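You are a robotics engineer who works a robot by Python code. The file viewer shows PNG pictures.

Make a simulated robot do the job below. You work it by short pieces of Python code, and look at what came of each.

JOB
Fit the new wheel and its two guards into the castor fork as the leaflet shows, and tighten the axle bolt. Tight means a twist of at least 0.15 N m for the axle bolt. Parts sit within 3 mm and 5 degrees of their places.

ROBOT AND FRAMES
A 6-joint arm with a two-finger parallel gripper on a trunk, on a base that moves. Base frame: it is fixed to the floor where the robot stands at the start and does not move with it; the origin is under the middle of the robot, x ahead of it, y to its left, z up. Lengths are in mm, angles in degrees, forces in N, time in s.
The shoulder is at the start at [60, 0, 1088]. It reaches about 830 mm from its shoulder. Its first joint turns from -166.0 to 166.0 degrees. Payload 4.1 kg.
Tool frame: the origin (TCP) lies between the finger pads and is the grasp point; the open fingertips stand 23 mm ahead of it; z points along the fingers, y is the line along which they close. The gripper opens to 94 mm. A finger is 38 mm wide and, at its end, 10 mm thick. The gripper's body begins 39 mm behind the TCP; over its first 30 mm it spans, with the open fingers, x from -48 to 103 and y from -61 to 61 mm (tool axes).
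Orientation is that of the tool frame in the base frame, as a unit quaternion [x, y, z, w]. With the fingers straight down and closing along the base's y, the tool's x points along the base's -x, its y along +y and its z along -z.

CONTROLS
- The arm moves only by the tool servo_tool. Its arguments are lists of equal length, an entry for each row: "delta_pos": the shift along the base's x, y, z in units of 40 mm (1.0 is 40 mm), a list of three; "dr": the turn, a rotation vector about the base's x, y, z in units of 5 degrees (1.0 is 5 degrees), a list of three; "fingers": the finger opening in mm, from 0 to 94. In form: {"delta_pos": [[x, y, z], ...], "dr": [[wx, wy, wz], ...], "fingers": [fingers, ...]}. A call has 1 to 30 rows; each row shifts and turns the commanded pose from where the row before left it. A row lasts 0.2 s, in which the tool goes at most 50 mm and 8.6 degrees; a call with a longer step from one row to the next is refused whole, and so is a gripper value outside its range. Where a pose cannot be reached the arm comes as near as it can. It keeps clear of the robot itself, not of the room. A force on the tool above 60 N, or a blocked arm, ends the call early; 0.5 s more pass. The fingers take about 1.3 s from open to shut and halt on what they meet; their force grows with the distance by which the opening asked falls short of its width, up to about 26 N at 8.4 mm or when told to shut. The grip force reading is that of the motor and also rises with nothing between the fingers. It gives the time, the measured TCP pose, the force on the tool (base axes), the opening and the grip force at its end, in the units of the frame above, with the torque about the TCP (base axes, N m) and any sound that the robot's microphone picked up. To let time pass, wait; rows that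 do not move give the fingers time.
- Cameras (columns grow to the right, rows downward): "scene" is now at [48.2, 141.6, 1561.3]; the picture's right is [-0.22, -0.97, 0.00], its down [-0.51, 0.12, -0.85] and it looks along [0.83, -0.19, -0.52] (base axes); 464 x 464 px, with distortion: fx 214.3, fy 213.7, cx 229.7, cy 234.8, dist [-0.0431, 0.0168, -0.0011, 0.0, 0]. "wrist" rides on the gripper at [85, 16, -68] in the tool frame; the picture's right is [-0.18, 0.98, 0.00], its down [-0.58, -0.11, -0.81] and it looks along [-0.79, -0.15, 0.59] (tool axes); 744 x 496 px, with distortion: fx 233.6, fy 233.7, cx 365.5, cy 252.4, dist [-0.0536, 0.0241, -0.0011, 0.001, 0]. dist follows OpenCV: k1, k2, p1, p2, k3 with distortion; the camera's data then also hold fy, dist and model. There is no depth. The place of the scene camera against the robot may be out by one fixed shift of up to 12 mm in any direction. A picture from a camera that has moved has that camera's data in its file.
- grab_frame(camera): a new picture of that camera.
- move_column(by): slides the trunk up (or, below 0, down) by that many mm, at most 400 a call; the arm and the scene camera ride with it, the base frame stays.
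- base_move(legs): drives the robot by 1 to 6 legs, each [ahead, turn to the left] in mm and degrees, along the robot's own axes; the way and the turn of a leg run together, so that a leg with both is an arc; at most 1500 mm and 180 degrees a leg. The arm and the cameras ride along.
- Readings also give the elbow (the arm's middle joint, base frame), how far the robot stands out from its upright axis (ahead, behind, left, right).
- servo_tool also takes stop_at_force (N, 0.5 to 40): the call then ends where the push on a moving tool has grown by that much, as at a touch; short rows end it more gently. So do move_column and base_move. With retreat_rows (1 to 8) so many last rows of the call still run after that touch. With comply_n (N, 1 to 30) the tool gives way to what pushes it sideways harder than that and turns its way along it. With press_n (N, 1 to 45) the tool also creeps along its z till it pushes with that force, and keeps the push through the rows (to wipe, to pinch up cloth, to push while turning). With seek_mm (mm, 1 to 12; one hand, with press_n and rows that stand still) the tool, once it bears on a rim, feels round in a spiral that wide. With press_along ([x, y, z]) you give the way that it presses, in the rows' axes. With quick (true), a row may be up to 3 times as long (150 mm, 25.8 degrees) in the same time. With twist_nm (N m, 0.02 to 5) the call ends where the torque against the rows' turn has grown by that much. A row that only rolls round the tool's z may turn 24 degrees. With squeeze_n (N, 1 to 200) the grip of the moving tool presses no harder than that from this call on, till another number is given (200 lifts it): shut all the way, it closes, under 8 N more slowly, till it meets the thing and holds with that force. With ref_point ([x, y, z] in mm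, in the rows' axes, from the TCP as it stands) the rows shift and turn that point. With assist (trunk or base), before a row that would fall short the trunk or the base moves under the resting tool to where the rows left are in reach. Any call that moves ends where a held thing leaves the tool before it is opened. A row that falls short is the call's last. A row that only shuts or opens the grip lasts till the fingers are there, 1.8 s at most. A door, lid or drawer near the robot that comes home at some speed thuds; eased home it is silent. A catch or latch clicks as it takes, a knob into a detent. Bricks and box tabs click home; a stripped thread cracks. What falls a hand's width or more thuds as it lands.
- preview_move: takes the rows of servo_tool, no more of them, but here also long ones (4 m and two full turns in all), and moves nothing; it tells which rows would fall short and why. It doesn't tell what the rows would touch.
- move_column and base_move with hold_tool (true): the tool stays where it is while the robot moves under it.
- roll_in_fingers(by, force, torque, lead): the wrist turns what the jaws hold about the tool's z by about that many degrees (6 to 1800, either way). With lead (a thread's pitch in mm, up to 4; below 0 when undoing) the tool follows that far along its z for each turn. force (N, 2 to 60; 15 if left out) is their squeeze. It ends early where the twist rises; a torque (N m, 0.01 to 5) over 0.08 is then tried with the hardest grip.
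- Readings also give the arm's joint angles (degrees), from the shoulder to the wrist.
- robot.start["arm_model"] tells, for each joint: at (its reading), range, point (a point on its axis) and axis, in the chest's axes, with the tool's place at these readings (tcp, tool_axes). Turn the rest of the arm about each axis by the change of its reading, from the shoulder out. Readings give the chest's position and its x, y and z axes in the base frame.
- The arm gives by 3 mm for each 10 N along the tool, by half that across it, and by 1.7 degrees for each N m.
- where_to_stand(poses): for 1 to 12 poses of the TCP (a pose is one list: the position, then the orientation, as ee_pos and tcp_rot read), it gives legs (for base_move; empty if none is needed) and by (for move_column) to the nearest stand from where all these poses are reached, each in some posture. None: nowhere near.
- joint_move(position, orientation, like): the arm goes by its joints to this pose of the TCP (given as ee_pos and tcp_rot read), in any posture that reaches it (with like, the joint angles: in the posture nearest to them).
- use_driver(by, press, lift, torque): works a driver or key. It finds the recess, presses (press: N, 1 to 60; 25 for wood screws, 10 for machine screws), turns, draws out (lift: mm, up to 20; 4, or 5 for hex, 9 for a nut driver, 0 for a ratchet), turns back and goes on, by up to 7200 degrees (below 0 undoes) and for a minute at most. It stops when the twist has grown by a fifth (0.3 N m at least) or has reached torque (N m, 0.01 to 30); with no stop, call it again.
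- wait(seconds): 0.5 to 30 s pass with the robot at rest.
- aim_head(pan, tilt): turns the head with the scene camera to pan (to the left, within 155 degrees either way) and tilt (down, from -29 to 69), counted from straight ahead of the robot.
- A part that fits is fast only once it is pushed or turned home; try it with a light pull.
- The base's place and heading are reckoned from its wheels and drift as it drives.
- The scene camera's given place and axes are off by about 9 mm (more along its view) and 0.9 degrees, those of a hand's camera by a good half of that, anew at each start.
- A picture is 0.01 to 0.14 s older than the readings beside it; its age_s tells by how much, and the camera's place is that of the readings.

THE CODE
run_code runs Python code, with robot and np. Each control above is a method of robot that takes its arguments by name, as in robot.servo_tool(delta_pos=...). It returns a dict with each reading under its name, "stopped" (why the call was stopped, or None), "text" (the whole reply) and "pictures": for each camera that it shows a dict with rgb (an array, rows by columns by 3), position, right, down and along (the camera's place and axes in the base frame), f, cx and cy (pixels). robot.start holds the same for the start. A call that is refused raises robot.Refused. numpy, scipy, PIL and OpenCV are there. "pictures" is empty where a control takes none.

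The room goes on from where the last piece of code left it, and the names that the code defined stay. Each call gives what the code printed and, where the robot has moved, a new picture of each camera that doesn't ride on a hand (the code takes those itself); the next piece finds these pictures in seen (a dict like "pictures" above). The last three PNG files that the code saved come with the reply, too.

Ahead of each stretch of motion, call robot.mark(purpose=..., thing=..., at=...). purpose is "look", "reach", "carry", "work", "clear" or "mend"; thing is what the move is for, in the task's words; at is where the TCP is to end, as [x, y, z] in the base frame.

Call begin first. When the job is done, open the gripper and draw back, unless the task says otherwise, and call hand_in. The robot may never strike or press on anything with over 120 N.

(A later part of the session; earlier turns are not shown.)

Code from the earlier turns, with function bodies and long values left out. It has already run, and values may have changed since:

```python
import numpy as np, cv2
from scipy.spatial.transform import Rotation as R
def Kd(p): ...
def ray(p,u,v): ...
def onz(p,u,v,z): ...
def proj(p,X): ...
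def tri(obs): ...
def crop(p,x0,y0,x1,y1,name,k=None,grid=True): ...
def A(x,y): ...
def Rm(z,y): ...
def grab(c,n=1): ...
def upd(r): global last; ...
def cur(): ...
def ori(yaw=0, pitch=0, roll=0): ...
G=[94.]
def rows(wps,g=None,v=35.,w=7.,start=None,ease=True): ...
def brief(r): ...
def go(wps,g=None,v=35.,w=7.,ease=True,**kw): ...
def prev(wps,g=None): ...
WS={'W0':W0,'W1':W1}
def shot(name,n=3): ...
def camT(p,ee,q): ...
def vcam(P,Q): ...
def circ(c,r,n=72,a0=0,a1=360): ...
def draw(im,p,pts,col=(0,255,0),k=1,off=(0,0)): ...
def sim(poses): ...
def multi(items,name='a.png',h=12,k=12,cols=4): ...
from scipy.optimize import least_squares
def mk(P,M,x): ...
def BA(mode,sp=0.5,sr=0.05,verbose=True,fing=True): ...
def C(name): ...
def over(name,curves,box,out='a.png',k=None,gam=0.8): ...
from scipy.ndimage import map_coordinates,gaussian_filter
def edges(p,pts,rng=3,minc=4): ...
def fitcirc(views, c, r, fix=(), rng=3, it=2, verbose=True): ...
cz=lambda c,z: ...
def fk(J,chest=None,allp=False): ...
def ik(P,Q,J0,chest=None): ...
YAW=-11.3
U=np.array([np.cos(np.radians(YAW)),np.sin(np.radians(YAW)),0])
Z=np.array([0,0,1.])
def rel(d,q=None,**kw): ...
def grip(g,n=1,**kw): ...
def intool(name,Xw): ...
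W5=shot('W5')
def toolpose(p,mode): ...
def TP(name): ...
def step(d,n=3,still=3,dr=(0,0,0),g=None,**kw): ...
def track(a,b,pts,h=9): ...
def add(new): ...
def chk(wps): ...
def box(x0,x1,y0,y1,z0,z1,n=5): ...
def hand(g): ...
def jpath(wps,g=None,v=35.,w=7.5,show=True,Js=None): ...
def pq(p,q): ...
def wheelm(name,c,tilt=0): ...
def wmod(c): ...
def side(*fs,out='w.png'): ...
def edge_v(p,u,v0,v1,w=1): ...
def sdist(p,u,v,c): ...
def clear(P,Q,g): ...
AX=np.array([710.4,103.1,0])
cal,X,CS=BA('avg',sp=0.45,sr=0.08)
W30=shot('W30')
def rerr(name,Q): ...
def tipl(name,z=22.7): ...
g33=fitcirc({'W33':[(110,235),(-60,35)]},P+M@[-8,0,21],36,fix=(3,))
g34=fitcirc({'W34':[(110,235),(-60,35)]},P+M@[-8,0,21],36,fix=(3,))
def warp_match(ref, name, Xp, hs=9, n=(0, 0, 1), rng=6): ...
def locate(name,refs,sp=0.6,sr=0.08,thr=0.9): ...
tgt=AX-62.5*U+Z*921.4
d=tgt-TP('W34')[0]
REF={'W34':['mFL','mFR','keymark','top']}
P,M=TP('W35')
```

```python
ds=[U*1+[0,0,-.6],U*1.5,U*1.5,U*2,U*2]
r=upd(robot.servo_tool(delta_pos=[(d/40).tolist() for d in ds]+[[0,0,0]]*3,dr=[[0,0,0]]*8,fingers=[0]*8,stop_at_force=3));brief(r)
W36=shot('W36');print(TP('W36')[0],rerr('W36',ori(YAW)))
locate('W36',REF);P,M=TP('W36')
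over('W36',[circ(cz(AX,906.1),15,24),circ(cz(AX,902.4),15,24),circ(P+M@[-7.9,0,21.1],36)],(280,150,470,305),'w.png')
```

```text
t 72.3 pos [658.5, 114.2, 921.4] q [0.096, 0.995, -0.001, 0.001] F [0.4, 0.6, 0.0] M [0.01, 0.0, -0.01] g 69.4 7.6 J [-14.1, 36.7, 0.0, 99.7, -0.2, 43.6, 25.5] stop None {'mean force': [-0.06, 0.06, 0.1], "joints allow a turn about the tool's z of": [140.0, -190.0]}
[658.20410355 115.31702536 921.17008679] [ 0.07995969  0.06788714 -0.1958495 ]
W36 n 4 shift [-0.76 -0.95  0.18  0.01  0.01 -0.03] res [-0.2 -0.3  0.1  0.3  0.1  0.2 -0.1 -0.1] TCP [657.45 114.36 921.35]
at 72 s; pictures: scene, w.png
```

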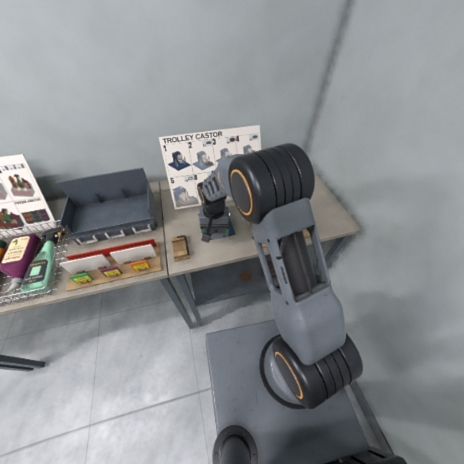

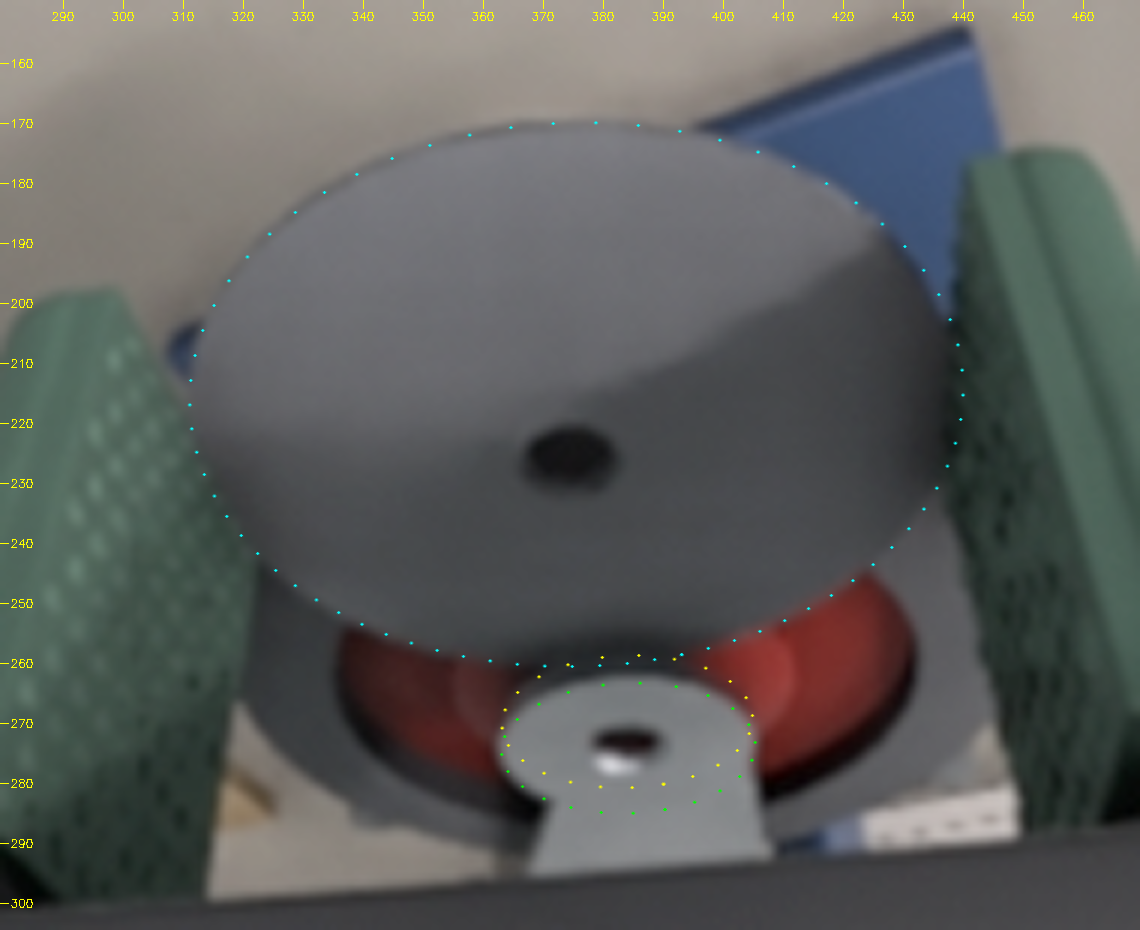

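```python
tgt=AX-32*U+Z*921.45;d=tgt-TP('W36')[0]
r=step(d,n=7,still=2,stop_at_force=3)
W37=shot('W37')
REF={'W34':['mFL','keymark'],'W14':['top','pFL','pFR','mFL']}
locate('W37',REF);print(rerr('W37',ori(YAW)))
nm='W37'
if not r['stopped'] and np.linalg.norm(r['mean force'])<1:
    tgt=AX-10.5*U+Z*921.4;d=tgt-TP('W37')[0];d[2]=np.clip(d[2],-.4,.4);print(d)
    r=step(d,n=7,still=3,stop_at_force=3)
    W38=shot('W38');locate('W38',REF);nm='W38'
P,M=TP(nm)
over(nm,[circ(cz(AX,906.1),15,24),circ(cz(AX,902.4),15,24),circ(P+M@[-7.9,0,21.1],36),circ(cz(AX,897.3),47)],(270,130,480,305),'a.png')
```

```text
t 74.3 pos [679.5, 109.6, 921.1] q [0.096, 0.995, -0.002, 0.001] F [0.1, 0.7, -0.2] M [0.01, 0.03, 0.02] g 69.4 7.6 J [-12.9, 39.5, 0.0, 94.5, -0.2, 45.9, 24.3] stop None {'mean force': [0.21, -0.09, 0.05], "joints allow a turn about the tool's z of": [140.0, -190.0]}
W37 n 5 shift [ 0.12 -0.97  0.41 -0.   -0.09  0.  ] res [-0.3 -1.9 -0.  -0.3 -0.1  0.9  0.   1.   0.6  0.1] TCP [679.17 108.99 921.97]
[ 0.10371856  0.13532521 -0.20589472]
[20.93774484 -3.8362861  -0.4       ]
t 76.5 pos [698.9, 104.7, 921.6] q [0.097, 0.995, -0.001, 0.001] F [0.4, -0.7, 0.2] M [-0.02, -0.03, 0.02] g 69.3 7.4 J [-12.0, 42.3, 0.0, 89.4, -0.2, 48.3, 23.4] stop stopped in row 8: the force on the tool changed by as much as was asked; the commanded pose now lies on the row's line, as far along as the tool got {"joints allow a turn about the tool's z of": [150.0, -190.0], 'stopped in row 8': "the force on the tool changed by as much as was asked; the commanded pose now lies on the row's line, as far along as the tool got"}
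W38 n 4 shift [ 0.31 -0.02  0.17 -0.06 -0.04 -0.07] res [ 0.  -0.5  0.1  0.3 -0.1  0.5 -0.1 -0.1] TCP [699.28 105.26 921.36]
at 77 s; pictures: scene, w.png, a.png
```

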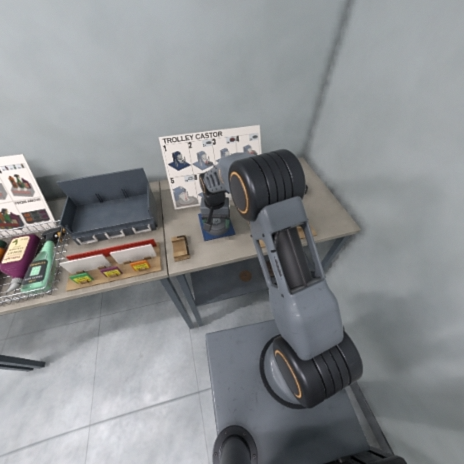

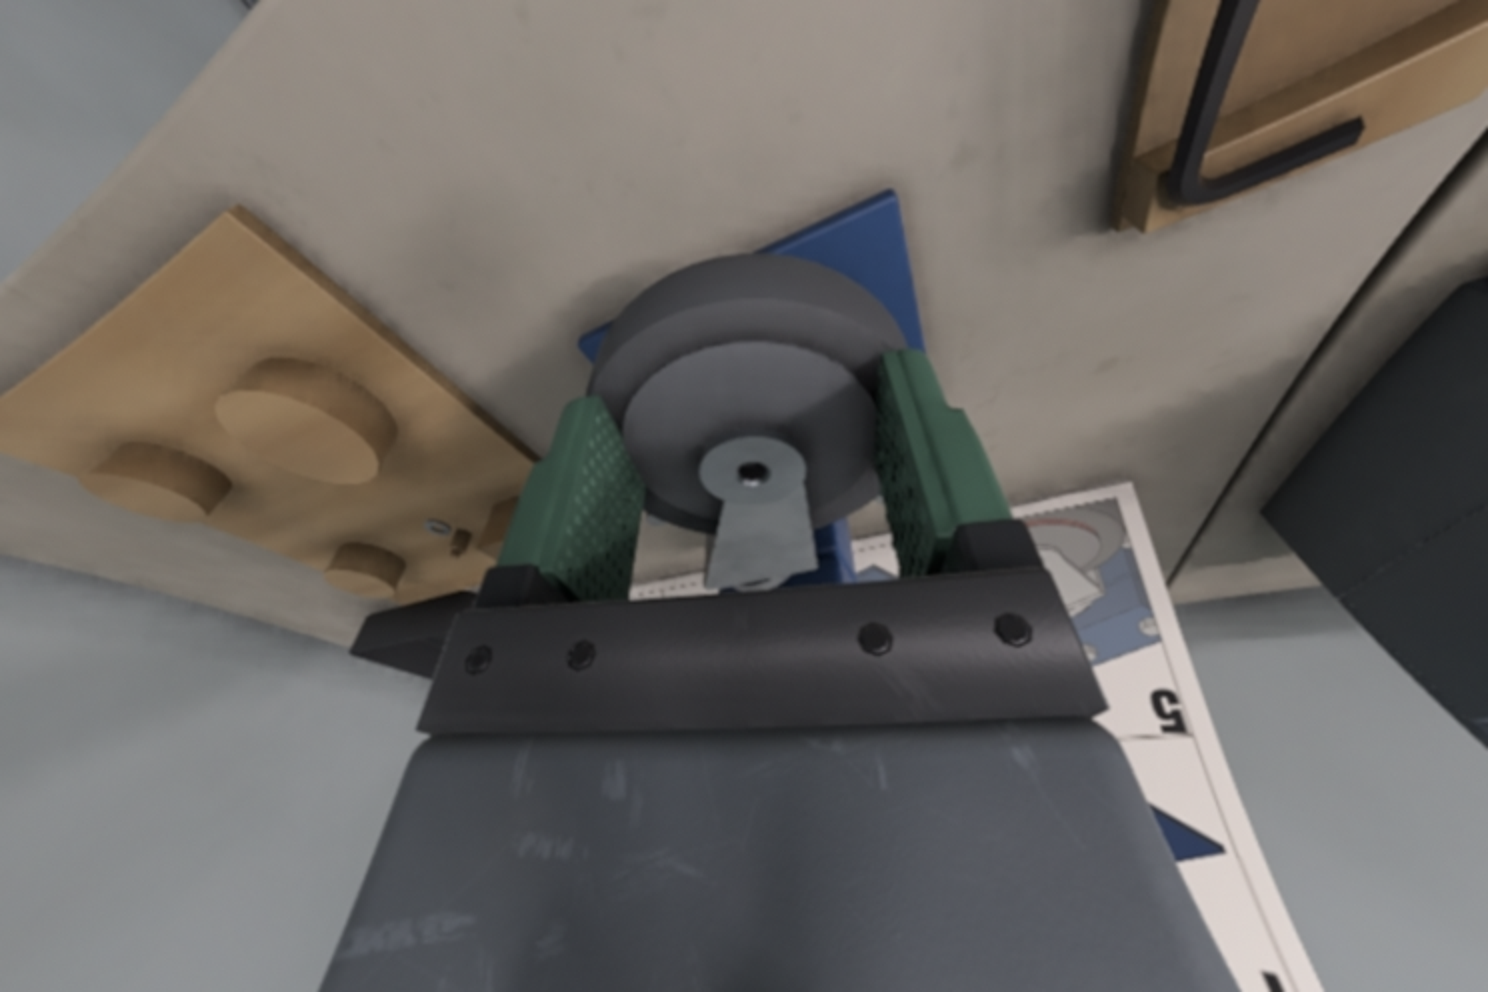

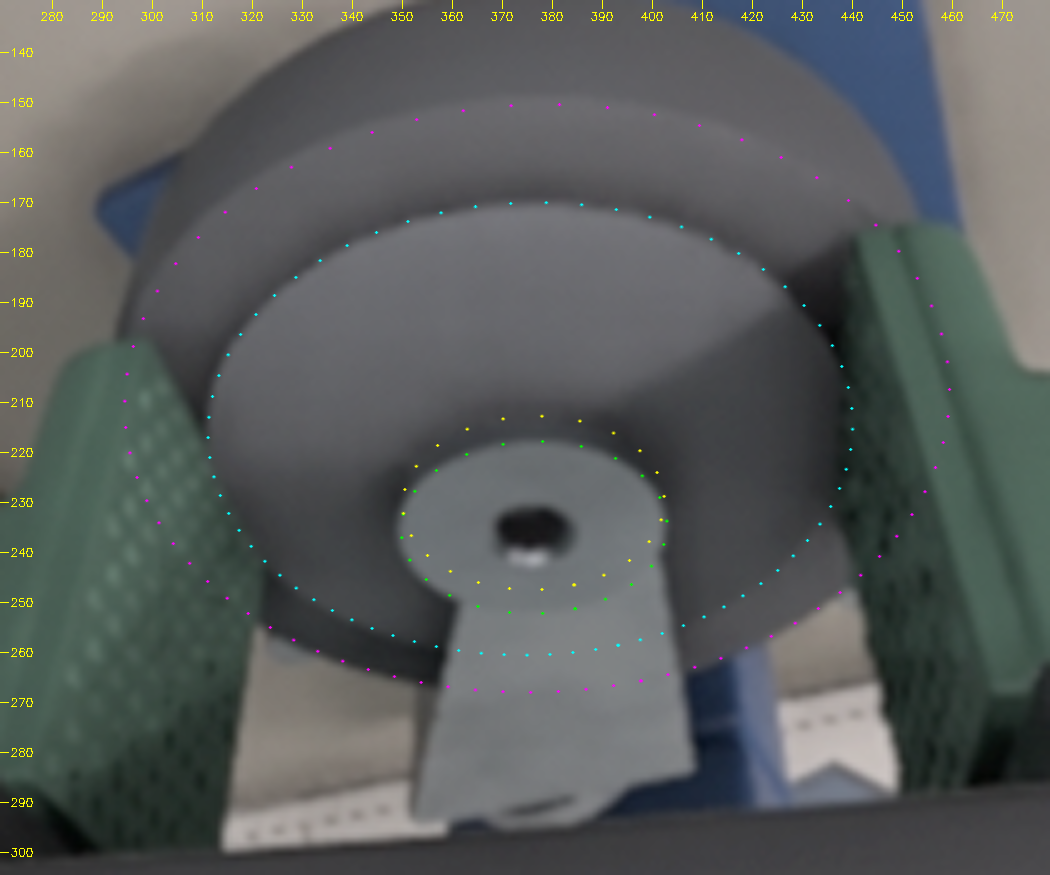

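```python
multi([('W34',374.5,226.6),('W35',374.5,226.6),('W37',374.5,226.6),('W38',376.3,236.6)],k=13)
p=C('W38')
print(onz(p,374.5,226.6,901.4),onz(p,376.3,236.6,906.1))
fitcirc({'W38':[(50,290)]},cz(AX,906.1),15,rng=2,fix=(2,))
fitcirc({'W38':[(125,220),(-60,-35),(15,35)]},cz(AX,897.3),47,rng=2.5,fix=(2,))
P,M=TP('W38');print(P+M@[-7.9,0,21.1])
P,M=TP('W34');g_=fitcirc({'W34':[(110,235),(-60,35)]},P+M@[-8,0,21],36,fix=(2,));print(intool('W34',g_))
```

```text
[707.08136152 103.34052833 901.4       ] [710.44550643 103.13070076 906.1       ]
[710.4  102.85 906.1   15.08] n 47 med 0.06
[710.19 102.8  897.3   47.73] n 26 med 0.13
[707.08359429 103.68252677 900.27682512]
[650.87 112.75 903.21  36.32] n 42 med 0.21
[-7.8 -0.2 21. ]
at 77 s; pictures: a.png
```

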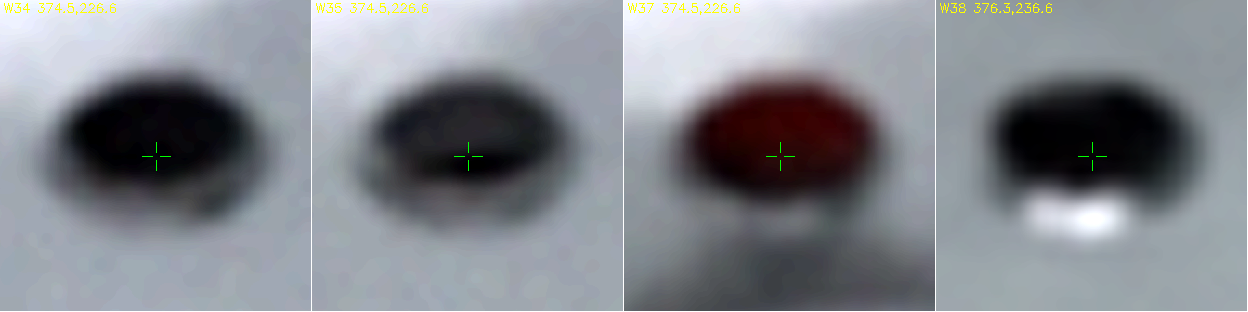

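```python
r=step([3.3,-0.45,-0.3],n=3,still=3)
W39=shot('W39');REF={'W38':['top','pFL','pFR','mFL','washer']};locate('W39',REF)
p=C('W39');P,M=TP('W39');print(onz(p,374.5,226.6,P[2]-20),P+M@[-7.85,-0.1,21.1])
fitcirc({'W39':[(50,290)]},cz(AX,906.1),15,rng=2,fix=(2,))
over('W39',[circ(cz(AX,906.1),15,24),circ(P+M@[-7.9,0,21.1],36),circ(cz(AX,897.3),47.5)],(270,130,480,305),'w.png')
```

```text
t 77.8 pos [702.1, 105.4, 921.3] q [0.096, 0.995, -0.001, 0.001] F [-0.3, 0.9, 0.4] M [-0.01, 0.01, 0.0] g 69.3 7.7 J [-11.9, 42.7, 0.0, 88.6, -0.2, 48.6, 23.3] stop None {'mean force': [-0.1, 0.66, 0.13], "joints allow a turn about the tool's z of": [150.0, -190.0]}
W39 n 5 shift [-0.19 -0.25  0.05 -0.07  0.02  0.05] res [ 0.1 -0.  -0.1  0.1 -0.1 -0.2 -0.1  0.   0.2  0.1] TCP [701.97 105.27 921.32]
[709.77913206 103.35202513 901.31861769] [709.67531997 103.61866371 900.23066327]
[710.4  102.92 906.1   15.06] n 47 med 0.06
at 78 s; pictures: scene, w.png
```

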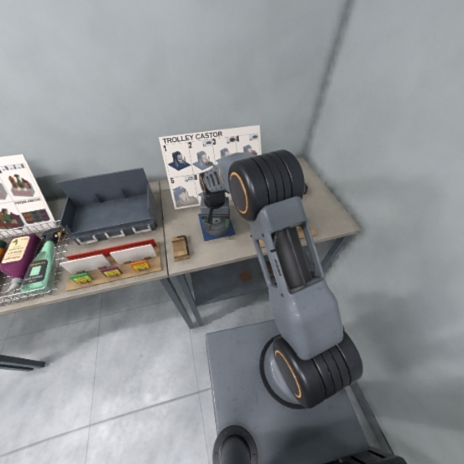

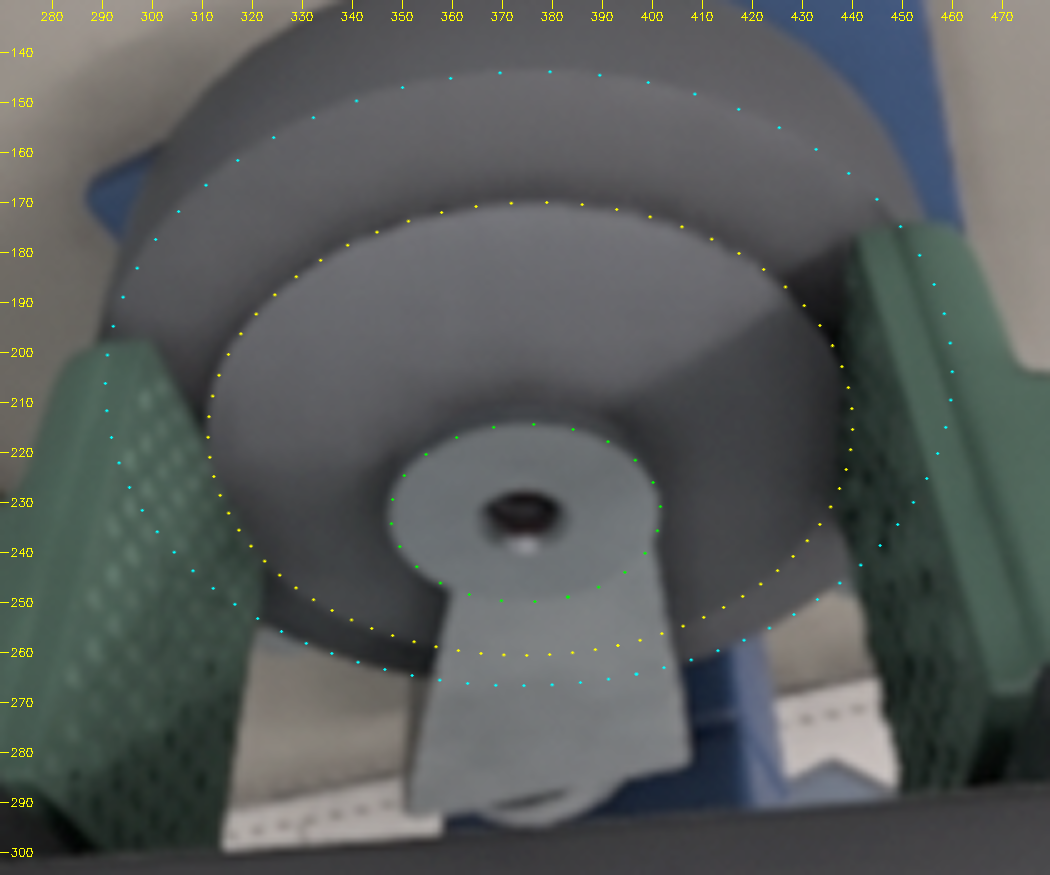

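```python
r=step([0.65,-0.5,0],n=1,still=3)
W40=shot('W40');locate('W40',REF)
p=C('W40');P,M=TP('W40');print(onz(p,374.5,226.6,P[2]-20),P+M@[-7.85,-0.1,21.1])
for nm in('W38','W39','W40'):
    P,M=TP(nm)
    fitcirc({nm:[(125,220),(-60,-35),(15,35)]},cz(AX,897.3),47.6,rng=2.5,fix=(2,))
    print(intool(nm,fitcirc({nm:[(110,235),(-65,-35),(15,40)]},P+M@[-7.85,-0.1,20],36,rng=2,fix=(2,))))
over('W40',[circ(cz(AX,906.1),15,24),circ(cz(AX,901.3),36),circ(cz(AX,897.3),47.5)],(270,130,480,305),'w.png')
```

```text
t 78.7 pos [703.0, 105.9, 921.3] q [0.096, 0.995, -0.001, 0.001] F [0.1, 1.0, 0.7] M [0.0, 0.02, 0.01] g 69.3 6.9 J [-11.9, 42.8, 0.0, 88.4, -0.2, 48.7, 23.2] stop None {'mean force': [-0.05, 0.38, 0.3], "joints allow a turn about the tool's z of": [150.0, -190.0]}
W40 n 5 shift [ 0.14 -0.99 -0.08 -0.07 -0.03 -0.04] res [ 0.1 -0.  -0.2  0.2 -0.1 -0.1  0.  -0.2  0.1  0.3] TCP [702.87 105.22 921.37]
[710.66207214 103.32475184 901.36622781] [710.56425104 103.58968372 900.27189495]
[710.19 102.79 897.3   47.73] n 26 med 0.12
[706.11 103.77 901.38  35.58] n 34 med 0.15
[-6.93 -0.11 20.  ]
[710.2  102.83 897.3   47.63] n 27 med 0.09
[708.64 103.81 901.33  35.47] n 35 med 0.18
[-6.8  -0.11 20.  ]
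[710.26 102.78 897.3   47.7 ] n 26 med 0.09
[709.58 103.75 901.37  35.48] n 35 med 0.12
[-6.85 -0.14 20.  ]
at 79 s; pictures: scene, w.png
```

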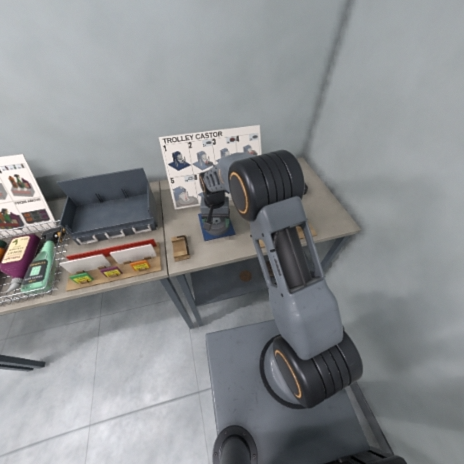

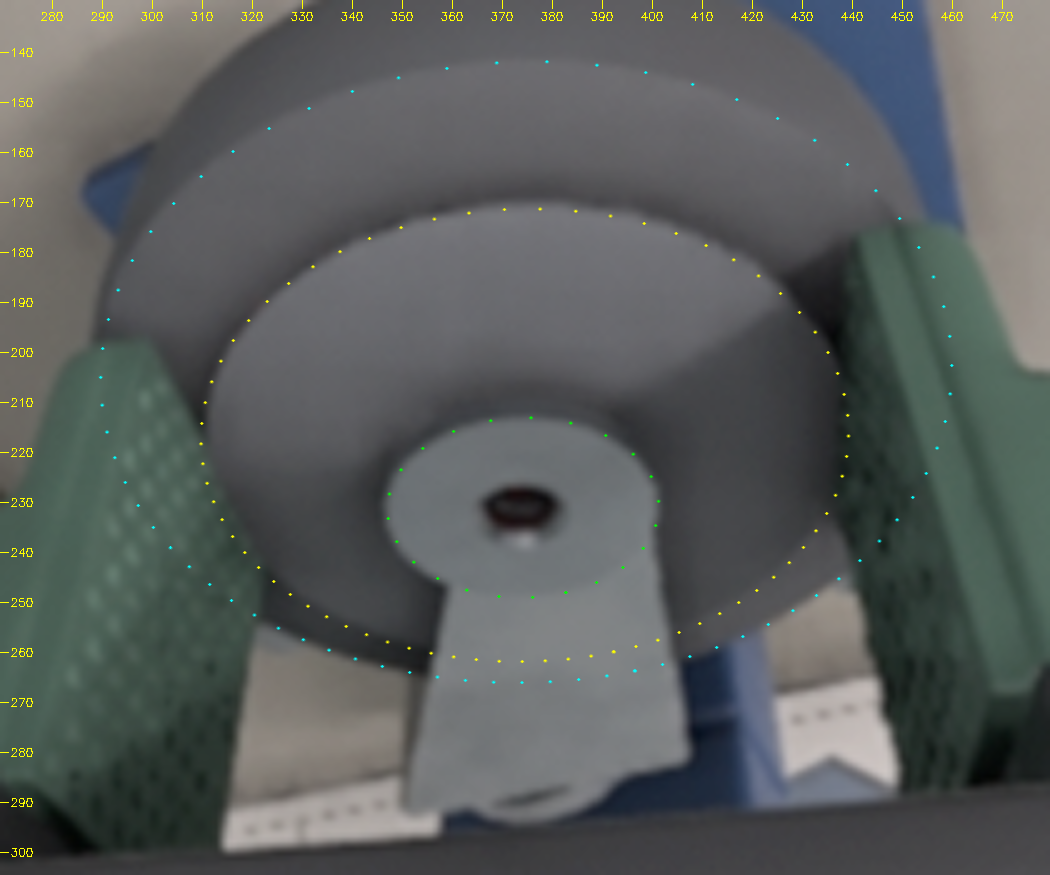

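```python
r=step([-0.1,-0.55,0],n=1,still=2)
robot.mark(purpose='clear',thing='second guard',at=[703,105,950])
r=grip(80)
W41=shot('W41');locate('W41',REF)
g41=fitcirc({'W41':[(15,325)]},cz(AX,901),35.8,rng=2.5,fix=(2,))
fitcirc({'W41':[(50,290)]},cz(AX,906.1),15,rng=2,fix=(2,))
over('W41',[circ(cz(AX,906.1),15,24),circ(cz(AX,901),36),circ(cz(AX,897.3),47.5)],(270,130,480,305),'w.png')
crop(W30,460,100,560,190,'a.png')
print(tri([(C('W30'),528,165.5),(C('W5'),545,277.5)]),tri([(C('W30'),497.8,136.5),(C('W5'),526.3,255.3)]))
crop(W5,505,240,565,290,'b.png',k=10)
```

```text
t 79.4 pos [703.1, 104.6, 922.2] q [0.096, 0.995, -0.001, 0.001] F [-0.7, 0.2, 0.7] M [0.0, 0.03, 0.0] g 69.3 7.2 J [-11.7, 42.9, 0.0, 88.2, -0.2, 48.8, 23.1] stop None {'mean force': [0.06, 0.43, 0.58], "joints allow a turn about the tool's z of": [150.0, -190.0]}
t 80.2 pos [703.1, 104.6, 922.2] q [0.096, 0.995, -0.001, 0.001] F [-0.7, -0.6, -0.2] M [0.02, 0.02, 0.01] g 80.2 0.1 J [-11.7, 42.9, 0.0, 88.2, -0.1, 48.8, 23.1] stop None {'mean force': [-0.13, 0.12, 0.29], "joints allow a turn about the tool's z of": [150.0, -190.0]}
W41 n 5 shift [ 0.69 -0.46 -0.42  0.02 -0.05  0.03] res [ 0.   0.  -0.1  0.  -0.2  0.   0.1 -0.1  0.2  0.1] TCP [703.68 104.26 921.35]
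[710.69 102.72 901.    35.75] n 59 med 0.18
[710.46 102.94 906.1   15.07] n 47 med 0.08
(array([ 785. , -127.8,  845.4]), [0.3, 0.3]) (array([ 774. , -137.2,  828.3]), [0.2, 0.2])
at 80 s; pictures: scene, w.png, a.png, b.png
```

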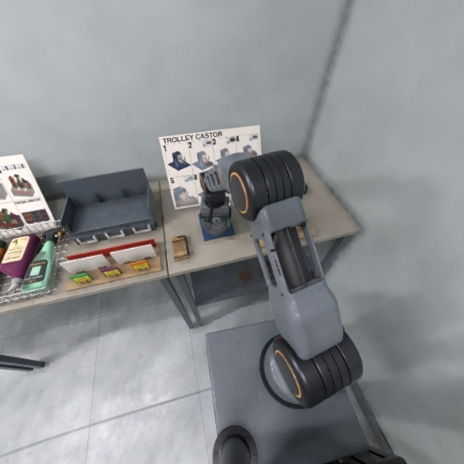

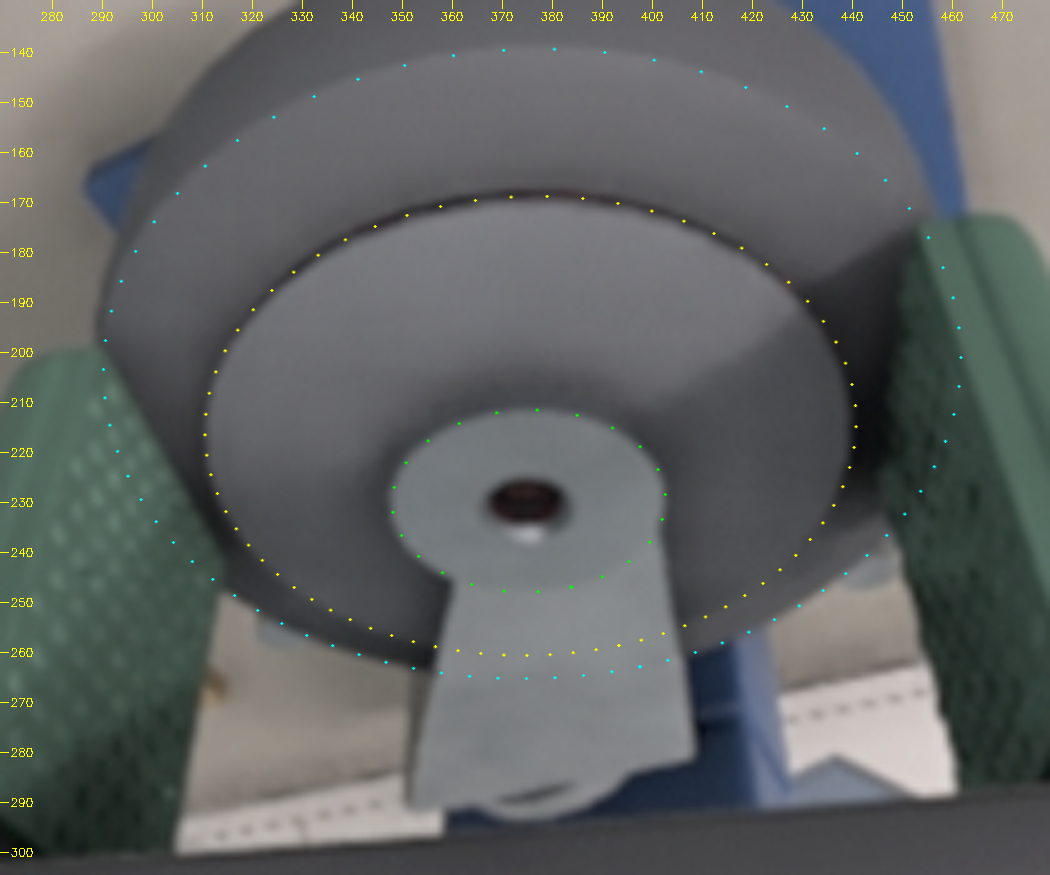

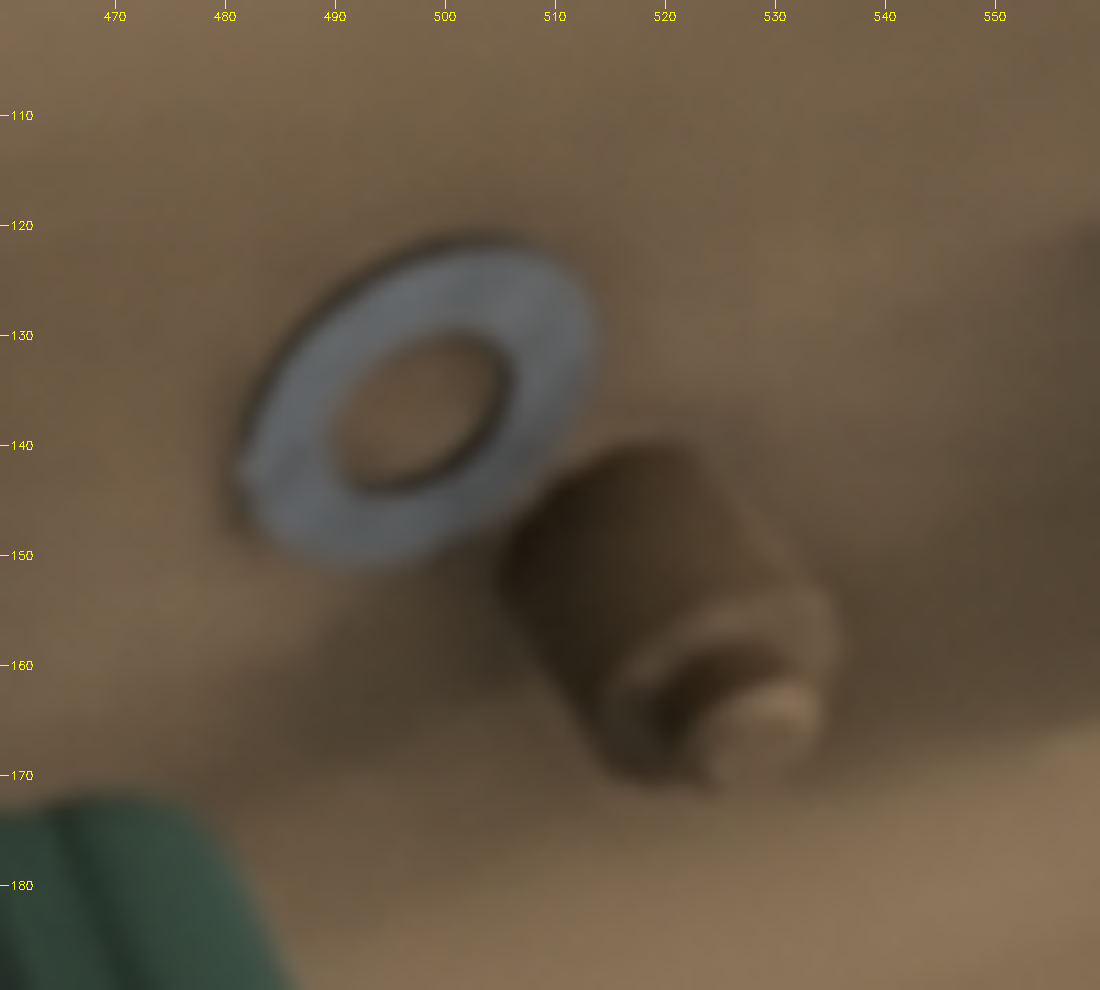

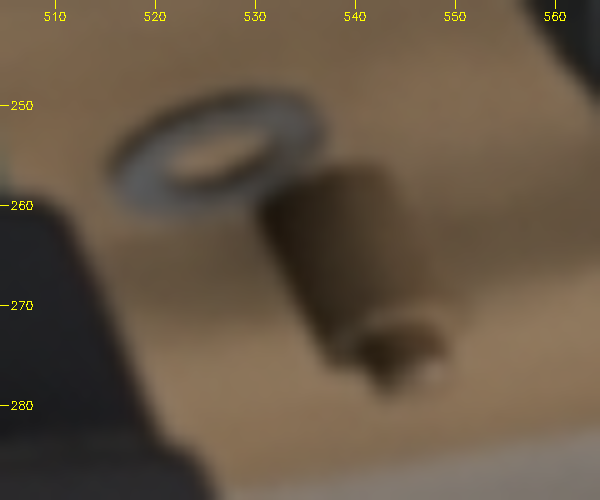

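```python
wz=fitcirc({'W30':[(0,360)],'W5':[(60,360)]},[774,-137.2,828.4],8,rng=1.5)
YW=40.5;UWs=np.array([np.cos(np.radians(YW)),np.sin(np.radians(YW)),0])
WA=np.array([773.7,-137.2,0]);pW=WA-7*UWs
robot.mark(purpose='reach',thing='washer',at=(pW+[0,0,850]).round(1).tolist())
P,Q=cur()
a=rows([(P+[0,0,22],ori(YAW)),([712,55,950],ori(0)),([742,-115,920],ori(33)),(pW+[0,0,880],ori(YW)),(pW+[0,0,859],ori(YW))],g=28)
a['fingers'][:3]=[80.]*3
t=robot.preview_move(**a)['text'];print(t,np.cumsum(np.array(a['delta_pos'])*40,0)[:5].round())
if t.startswith('every'):
    r=upd(robot.servo_tool(**a));G[0]=28;brief(r)
    W42=shot('W42');print(TP('W42')[0],rerr('W42',ori(YW)))
    w42=fitcirc({'W42':[(0,360)]},cz(WA,828.4),8,rng=2.5,fix=(2,));print(intool('W42',w42))
    over('W42',[circ(w42[:3],8,24),circ([785,-127.8,845.4],3,12)]+tipl('W42'),(310,160,440,280),'a.png')
```

```text
[ 776.05 -136.53  826.01    8.17] n 124 med 0.1
every row is in reach [[   0.    0.   11.]
 [   2.  -10.   23.]
 [   7.  -39.   27.]
 [  12.  -70.   24.]
 [  18. -102.   19.]]
t 83.2 pos [769.6, -142.3, 857.9] q [-0.347, 0.938, 0.001, 0.002] F [-0.7, -0.2, -0.4] M [-0.02, 0.01, 0.03] g 47.3 0.0 J [14.1, 62.2, 0.0, 63.5, 0.2, 54.2, -54.5] stop None {"joints allow a turn about the tool's z of": [220.0, -110.0]}
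[ 768.74555851 -142.59197308  858.03986618] [-0.12135921  0.14377399  0.12571338]
[ 774.69 -135.82  828.4     8.18] n 71 med 0.11
[-8.82  1.31 29.67]
at 83 s; pictures: scene, w.png, a.png
```

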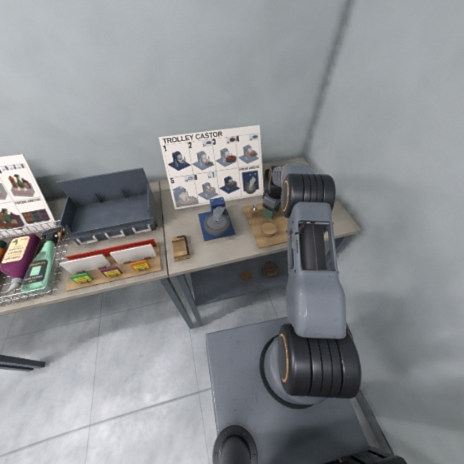

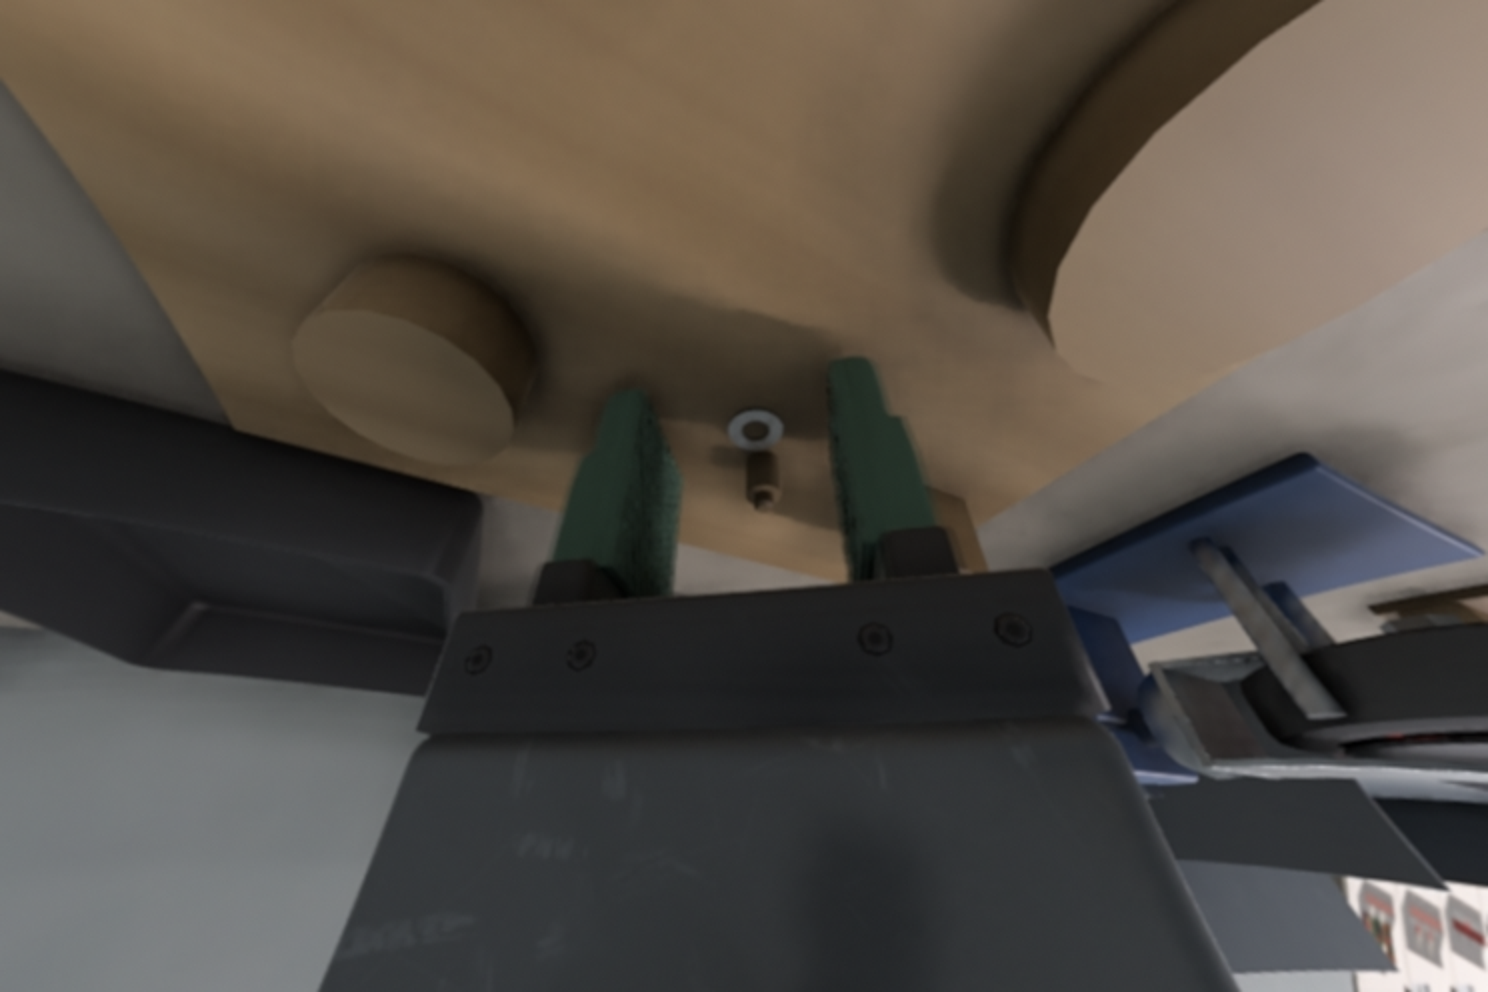

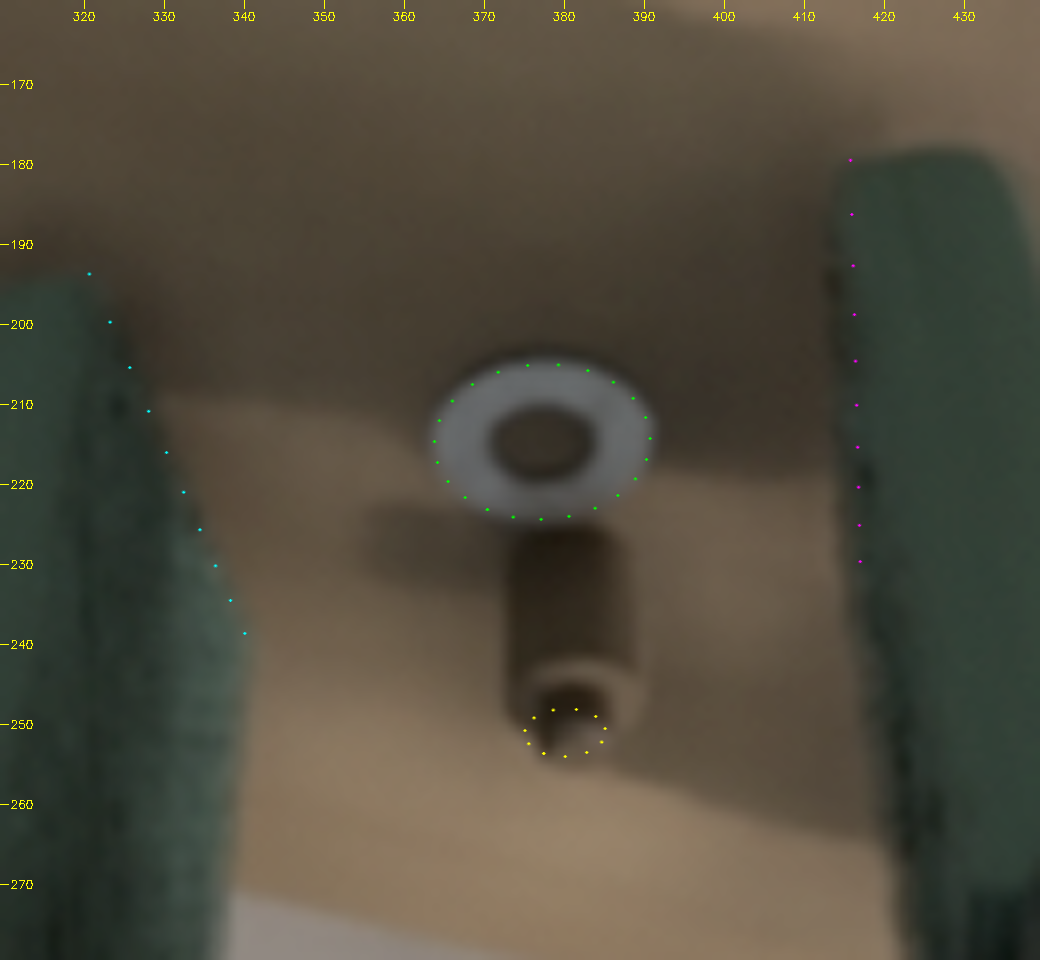

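```python
P,M=TP('W42');d=M@[-0.8,1.3,0]
ds=[d+[0,0,-3],np.array([0,0,-3.]),np.array([0,0,-1.]),np.array([0,0,-.6]),np.array([0,0,-.6])]
e=rerr('W42',ori(YW))
r=upd(robot.servo_tool(delta_pos=[(x/40).tolist() for x in ds]+[[0,0,0]]*3,dr=[(e/5).tolist()]+[[0,0,0]]*7,fingers=[23]*8,stop_at_force=5));G[0]=23;brief(r)
for i in range(3):
    if r['stopped'] or r['mean force'][2]>0.8: break
    r=step([0,0,-.6],n=1,still=3)
W43=shot('W43');print(TP('W43')[0],rerr('W43',ori(YW)))
P,M=TP('W43');w43=fitcirc({'W43':[(0,360)]},cz(w42,P[2]-21.3),8,rng=2.5,fix=(2,));print(intool('W43',w43))
over('W43',[circ(w43[:3],8,24)]+tipl('W43'),(310,160,440,280),'w.png',gam=.6)
```

```text
t 85.8 pos [768.8, -139.4, 850.5] q [-0.346, 0.938, 0.0, -0.001] F [-1.3, 0.9, 3.9] M [0.03, -0.08, 0.01] g 23.4 0.1 J [13.8, 63.0, 0.0, 63.2, -0.1, 53.9, -54.1] stop None {'mean force': [-1.29, 0.55, 4.76], "joints allow a turn about the tool's z of": [220.0, -110.0]}
[ 768.55963197 -140.07070003  851.18582665] [ 0.05860428 -0.1409368   0.08254539]
[ 773.1  -136.75  829.89    8.1 ] n 72 med 0.07
[-5.66 -0.43 21.29]
at 86 s; pictures: scene, w.png
```

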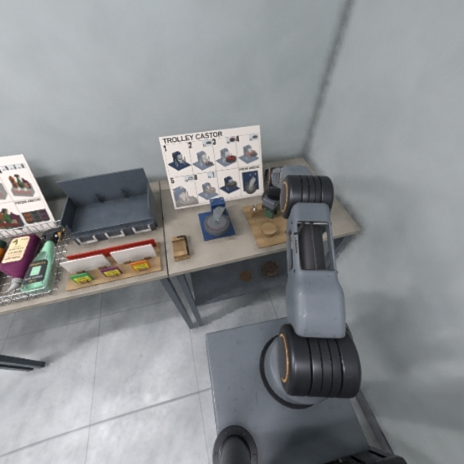

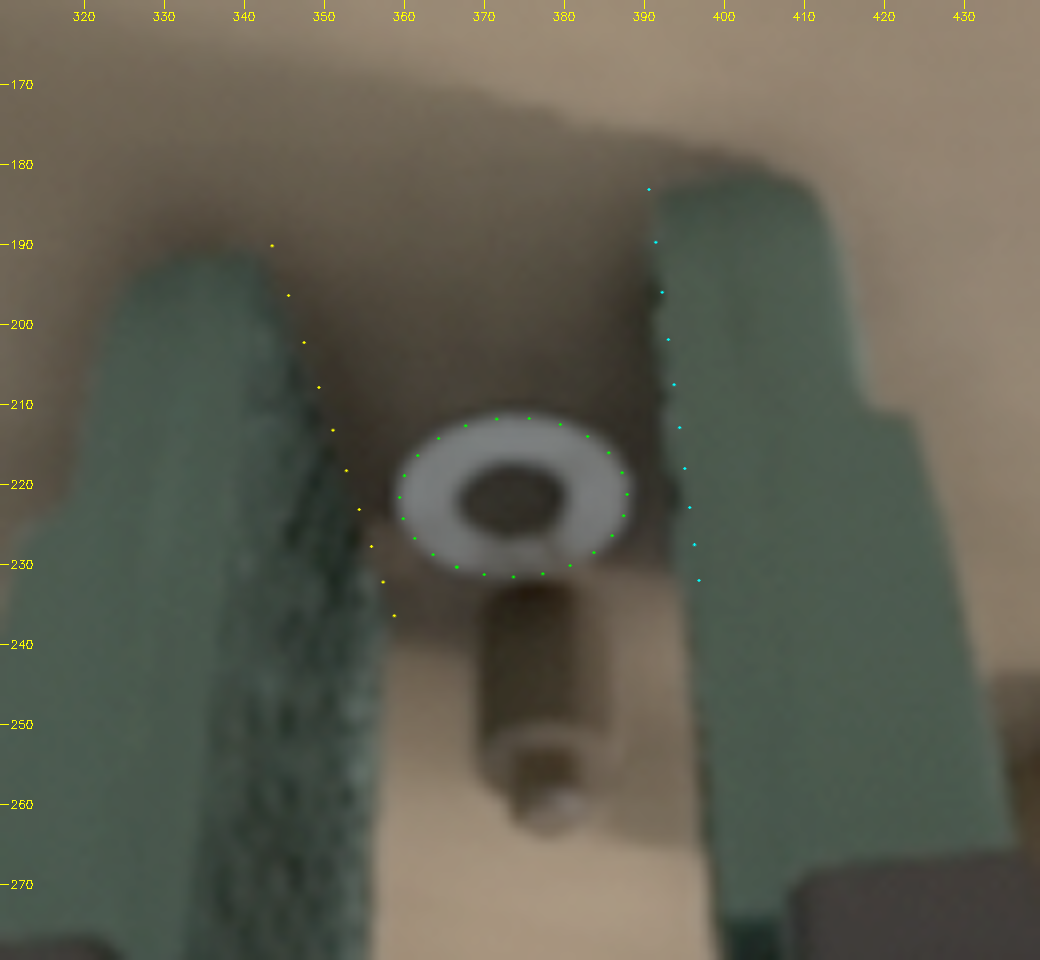

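```python
r=step([-0.15,0,1.2],n=1,still=3)
if r['mean force'][2]>1.6: r=step([0,0,0.3*(r['mean force'][2]-0.7)],n=1,still=3)
G[0]=0
r=upd(robot.servo_tool(delta_pos=[[0,0,0]]*2,dr=[[0,0,0]]*2,fingers=[0,0],squeeze_n=8));brief(r)
W44=shot('W44');print(TP('W44')[0])
over('W44',[],(310,160,440,280),'w.png',gam=.6)
```

```text
t 86.7 pos [768.8, -139.3, 850.6] q [-0.345, 0.938, 0.001, -0.003] F [-0.2, 0.1, 0.6] M [0.03, -0.03, 0.02] g 23.2 0.1 J [13.8, 63.0, 0.0, 63.1, -0.1, 54.1, -54.0] stop None {'mean force': [-0.16, 0.12, 1.14], "joints allow a turn about the tool's z of": [220.0, -110.0]}
t 88.1 pos [768.9, -139.3, 850.6] q [-0.345, 0.938, 0.0, -0.002] F [0.0, -0.7, 0.4] M [-0.04, 0.0, 0.04] g 14.6 7.4 J [13.8, 63.0, 0.0, 63.1, -0.2, 54.1, -54.0] stop None {'mean force': [0.1, 0.03, 0.08], "joints allow a turn about the tool's z of": [220.0, -110.0]}
[ 768.75476129 -139.40390461  851.04460564]
at 88 s; pictures: scene, w.png
```

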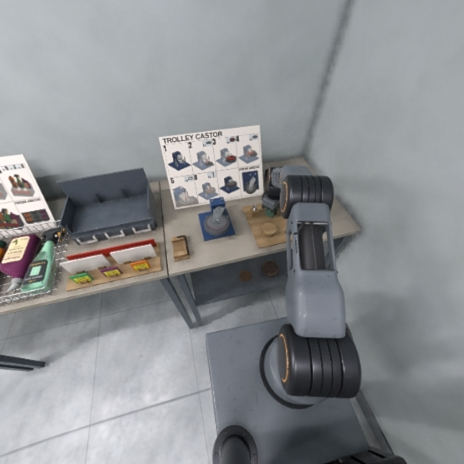

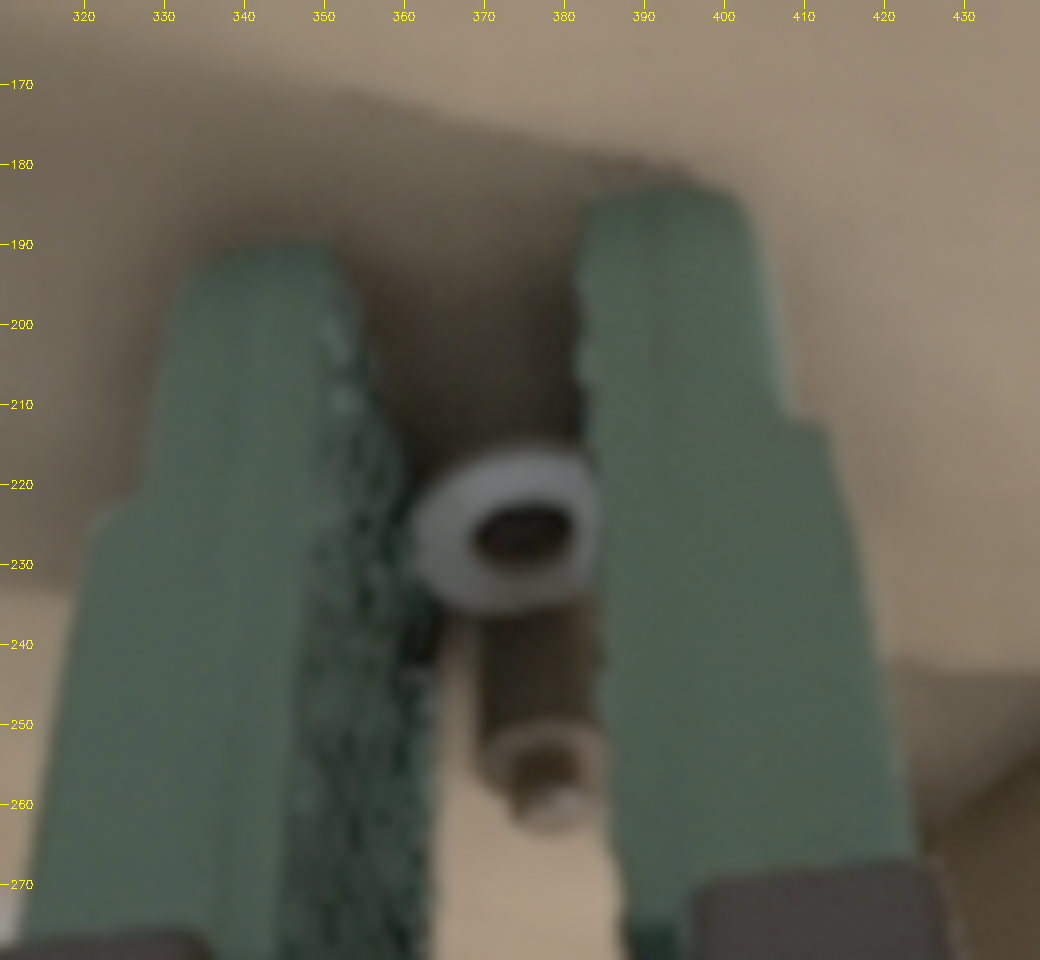

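```python
robot.mark(purpose='carry',thing='washer',at=(AX-6*U+Z*929.5).round(1).tolist())
r=rel([-3,-2.5,30],v=12)
W45=shot('W45')
over('W44',[],(345,200,405,250),'a.png',gam=.6,k=11);over('W45',[],(345,200,405,250),'b.png',gam=.6,k=11);side('a.png','b.png',out='a.png')
```

```text
t 89.5 pos [764.0, -142.6, 879.3] q [-0.345, 0.938, 0.0, -0.002] F [0.8, 0.3, 0.1] M [-0.03, -0.01, 0.02] g 14.6 6.8 J [14.1, 59.2, 0.0, 65.1, -0.2, 55.9, -54.4] stop None {"joints allow a turn about the tool's z of": [220.0, -110.0]}
at 90 s; pictures: scene, w.png, a.png
```

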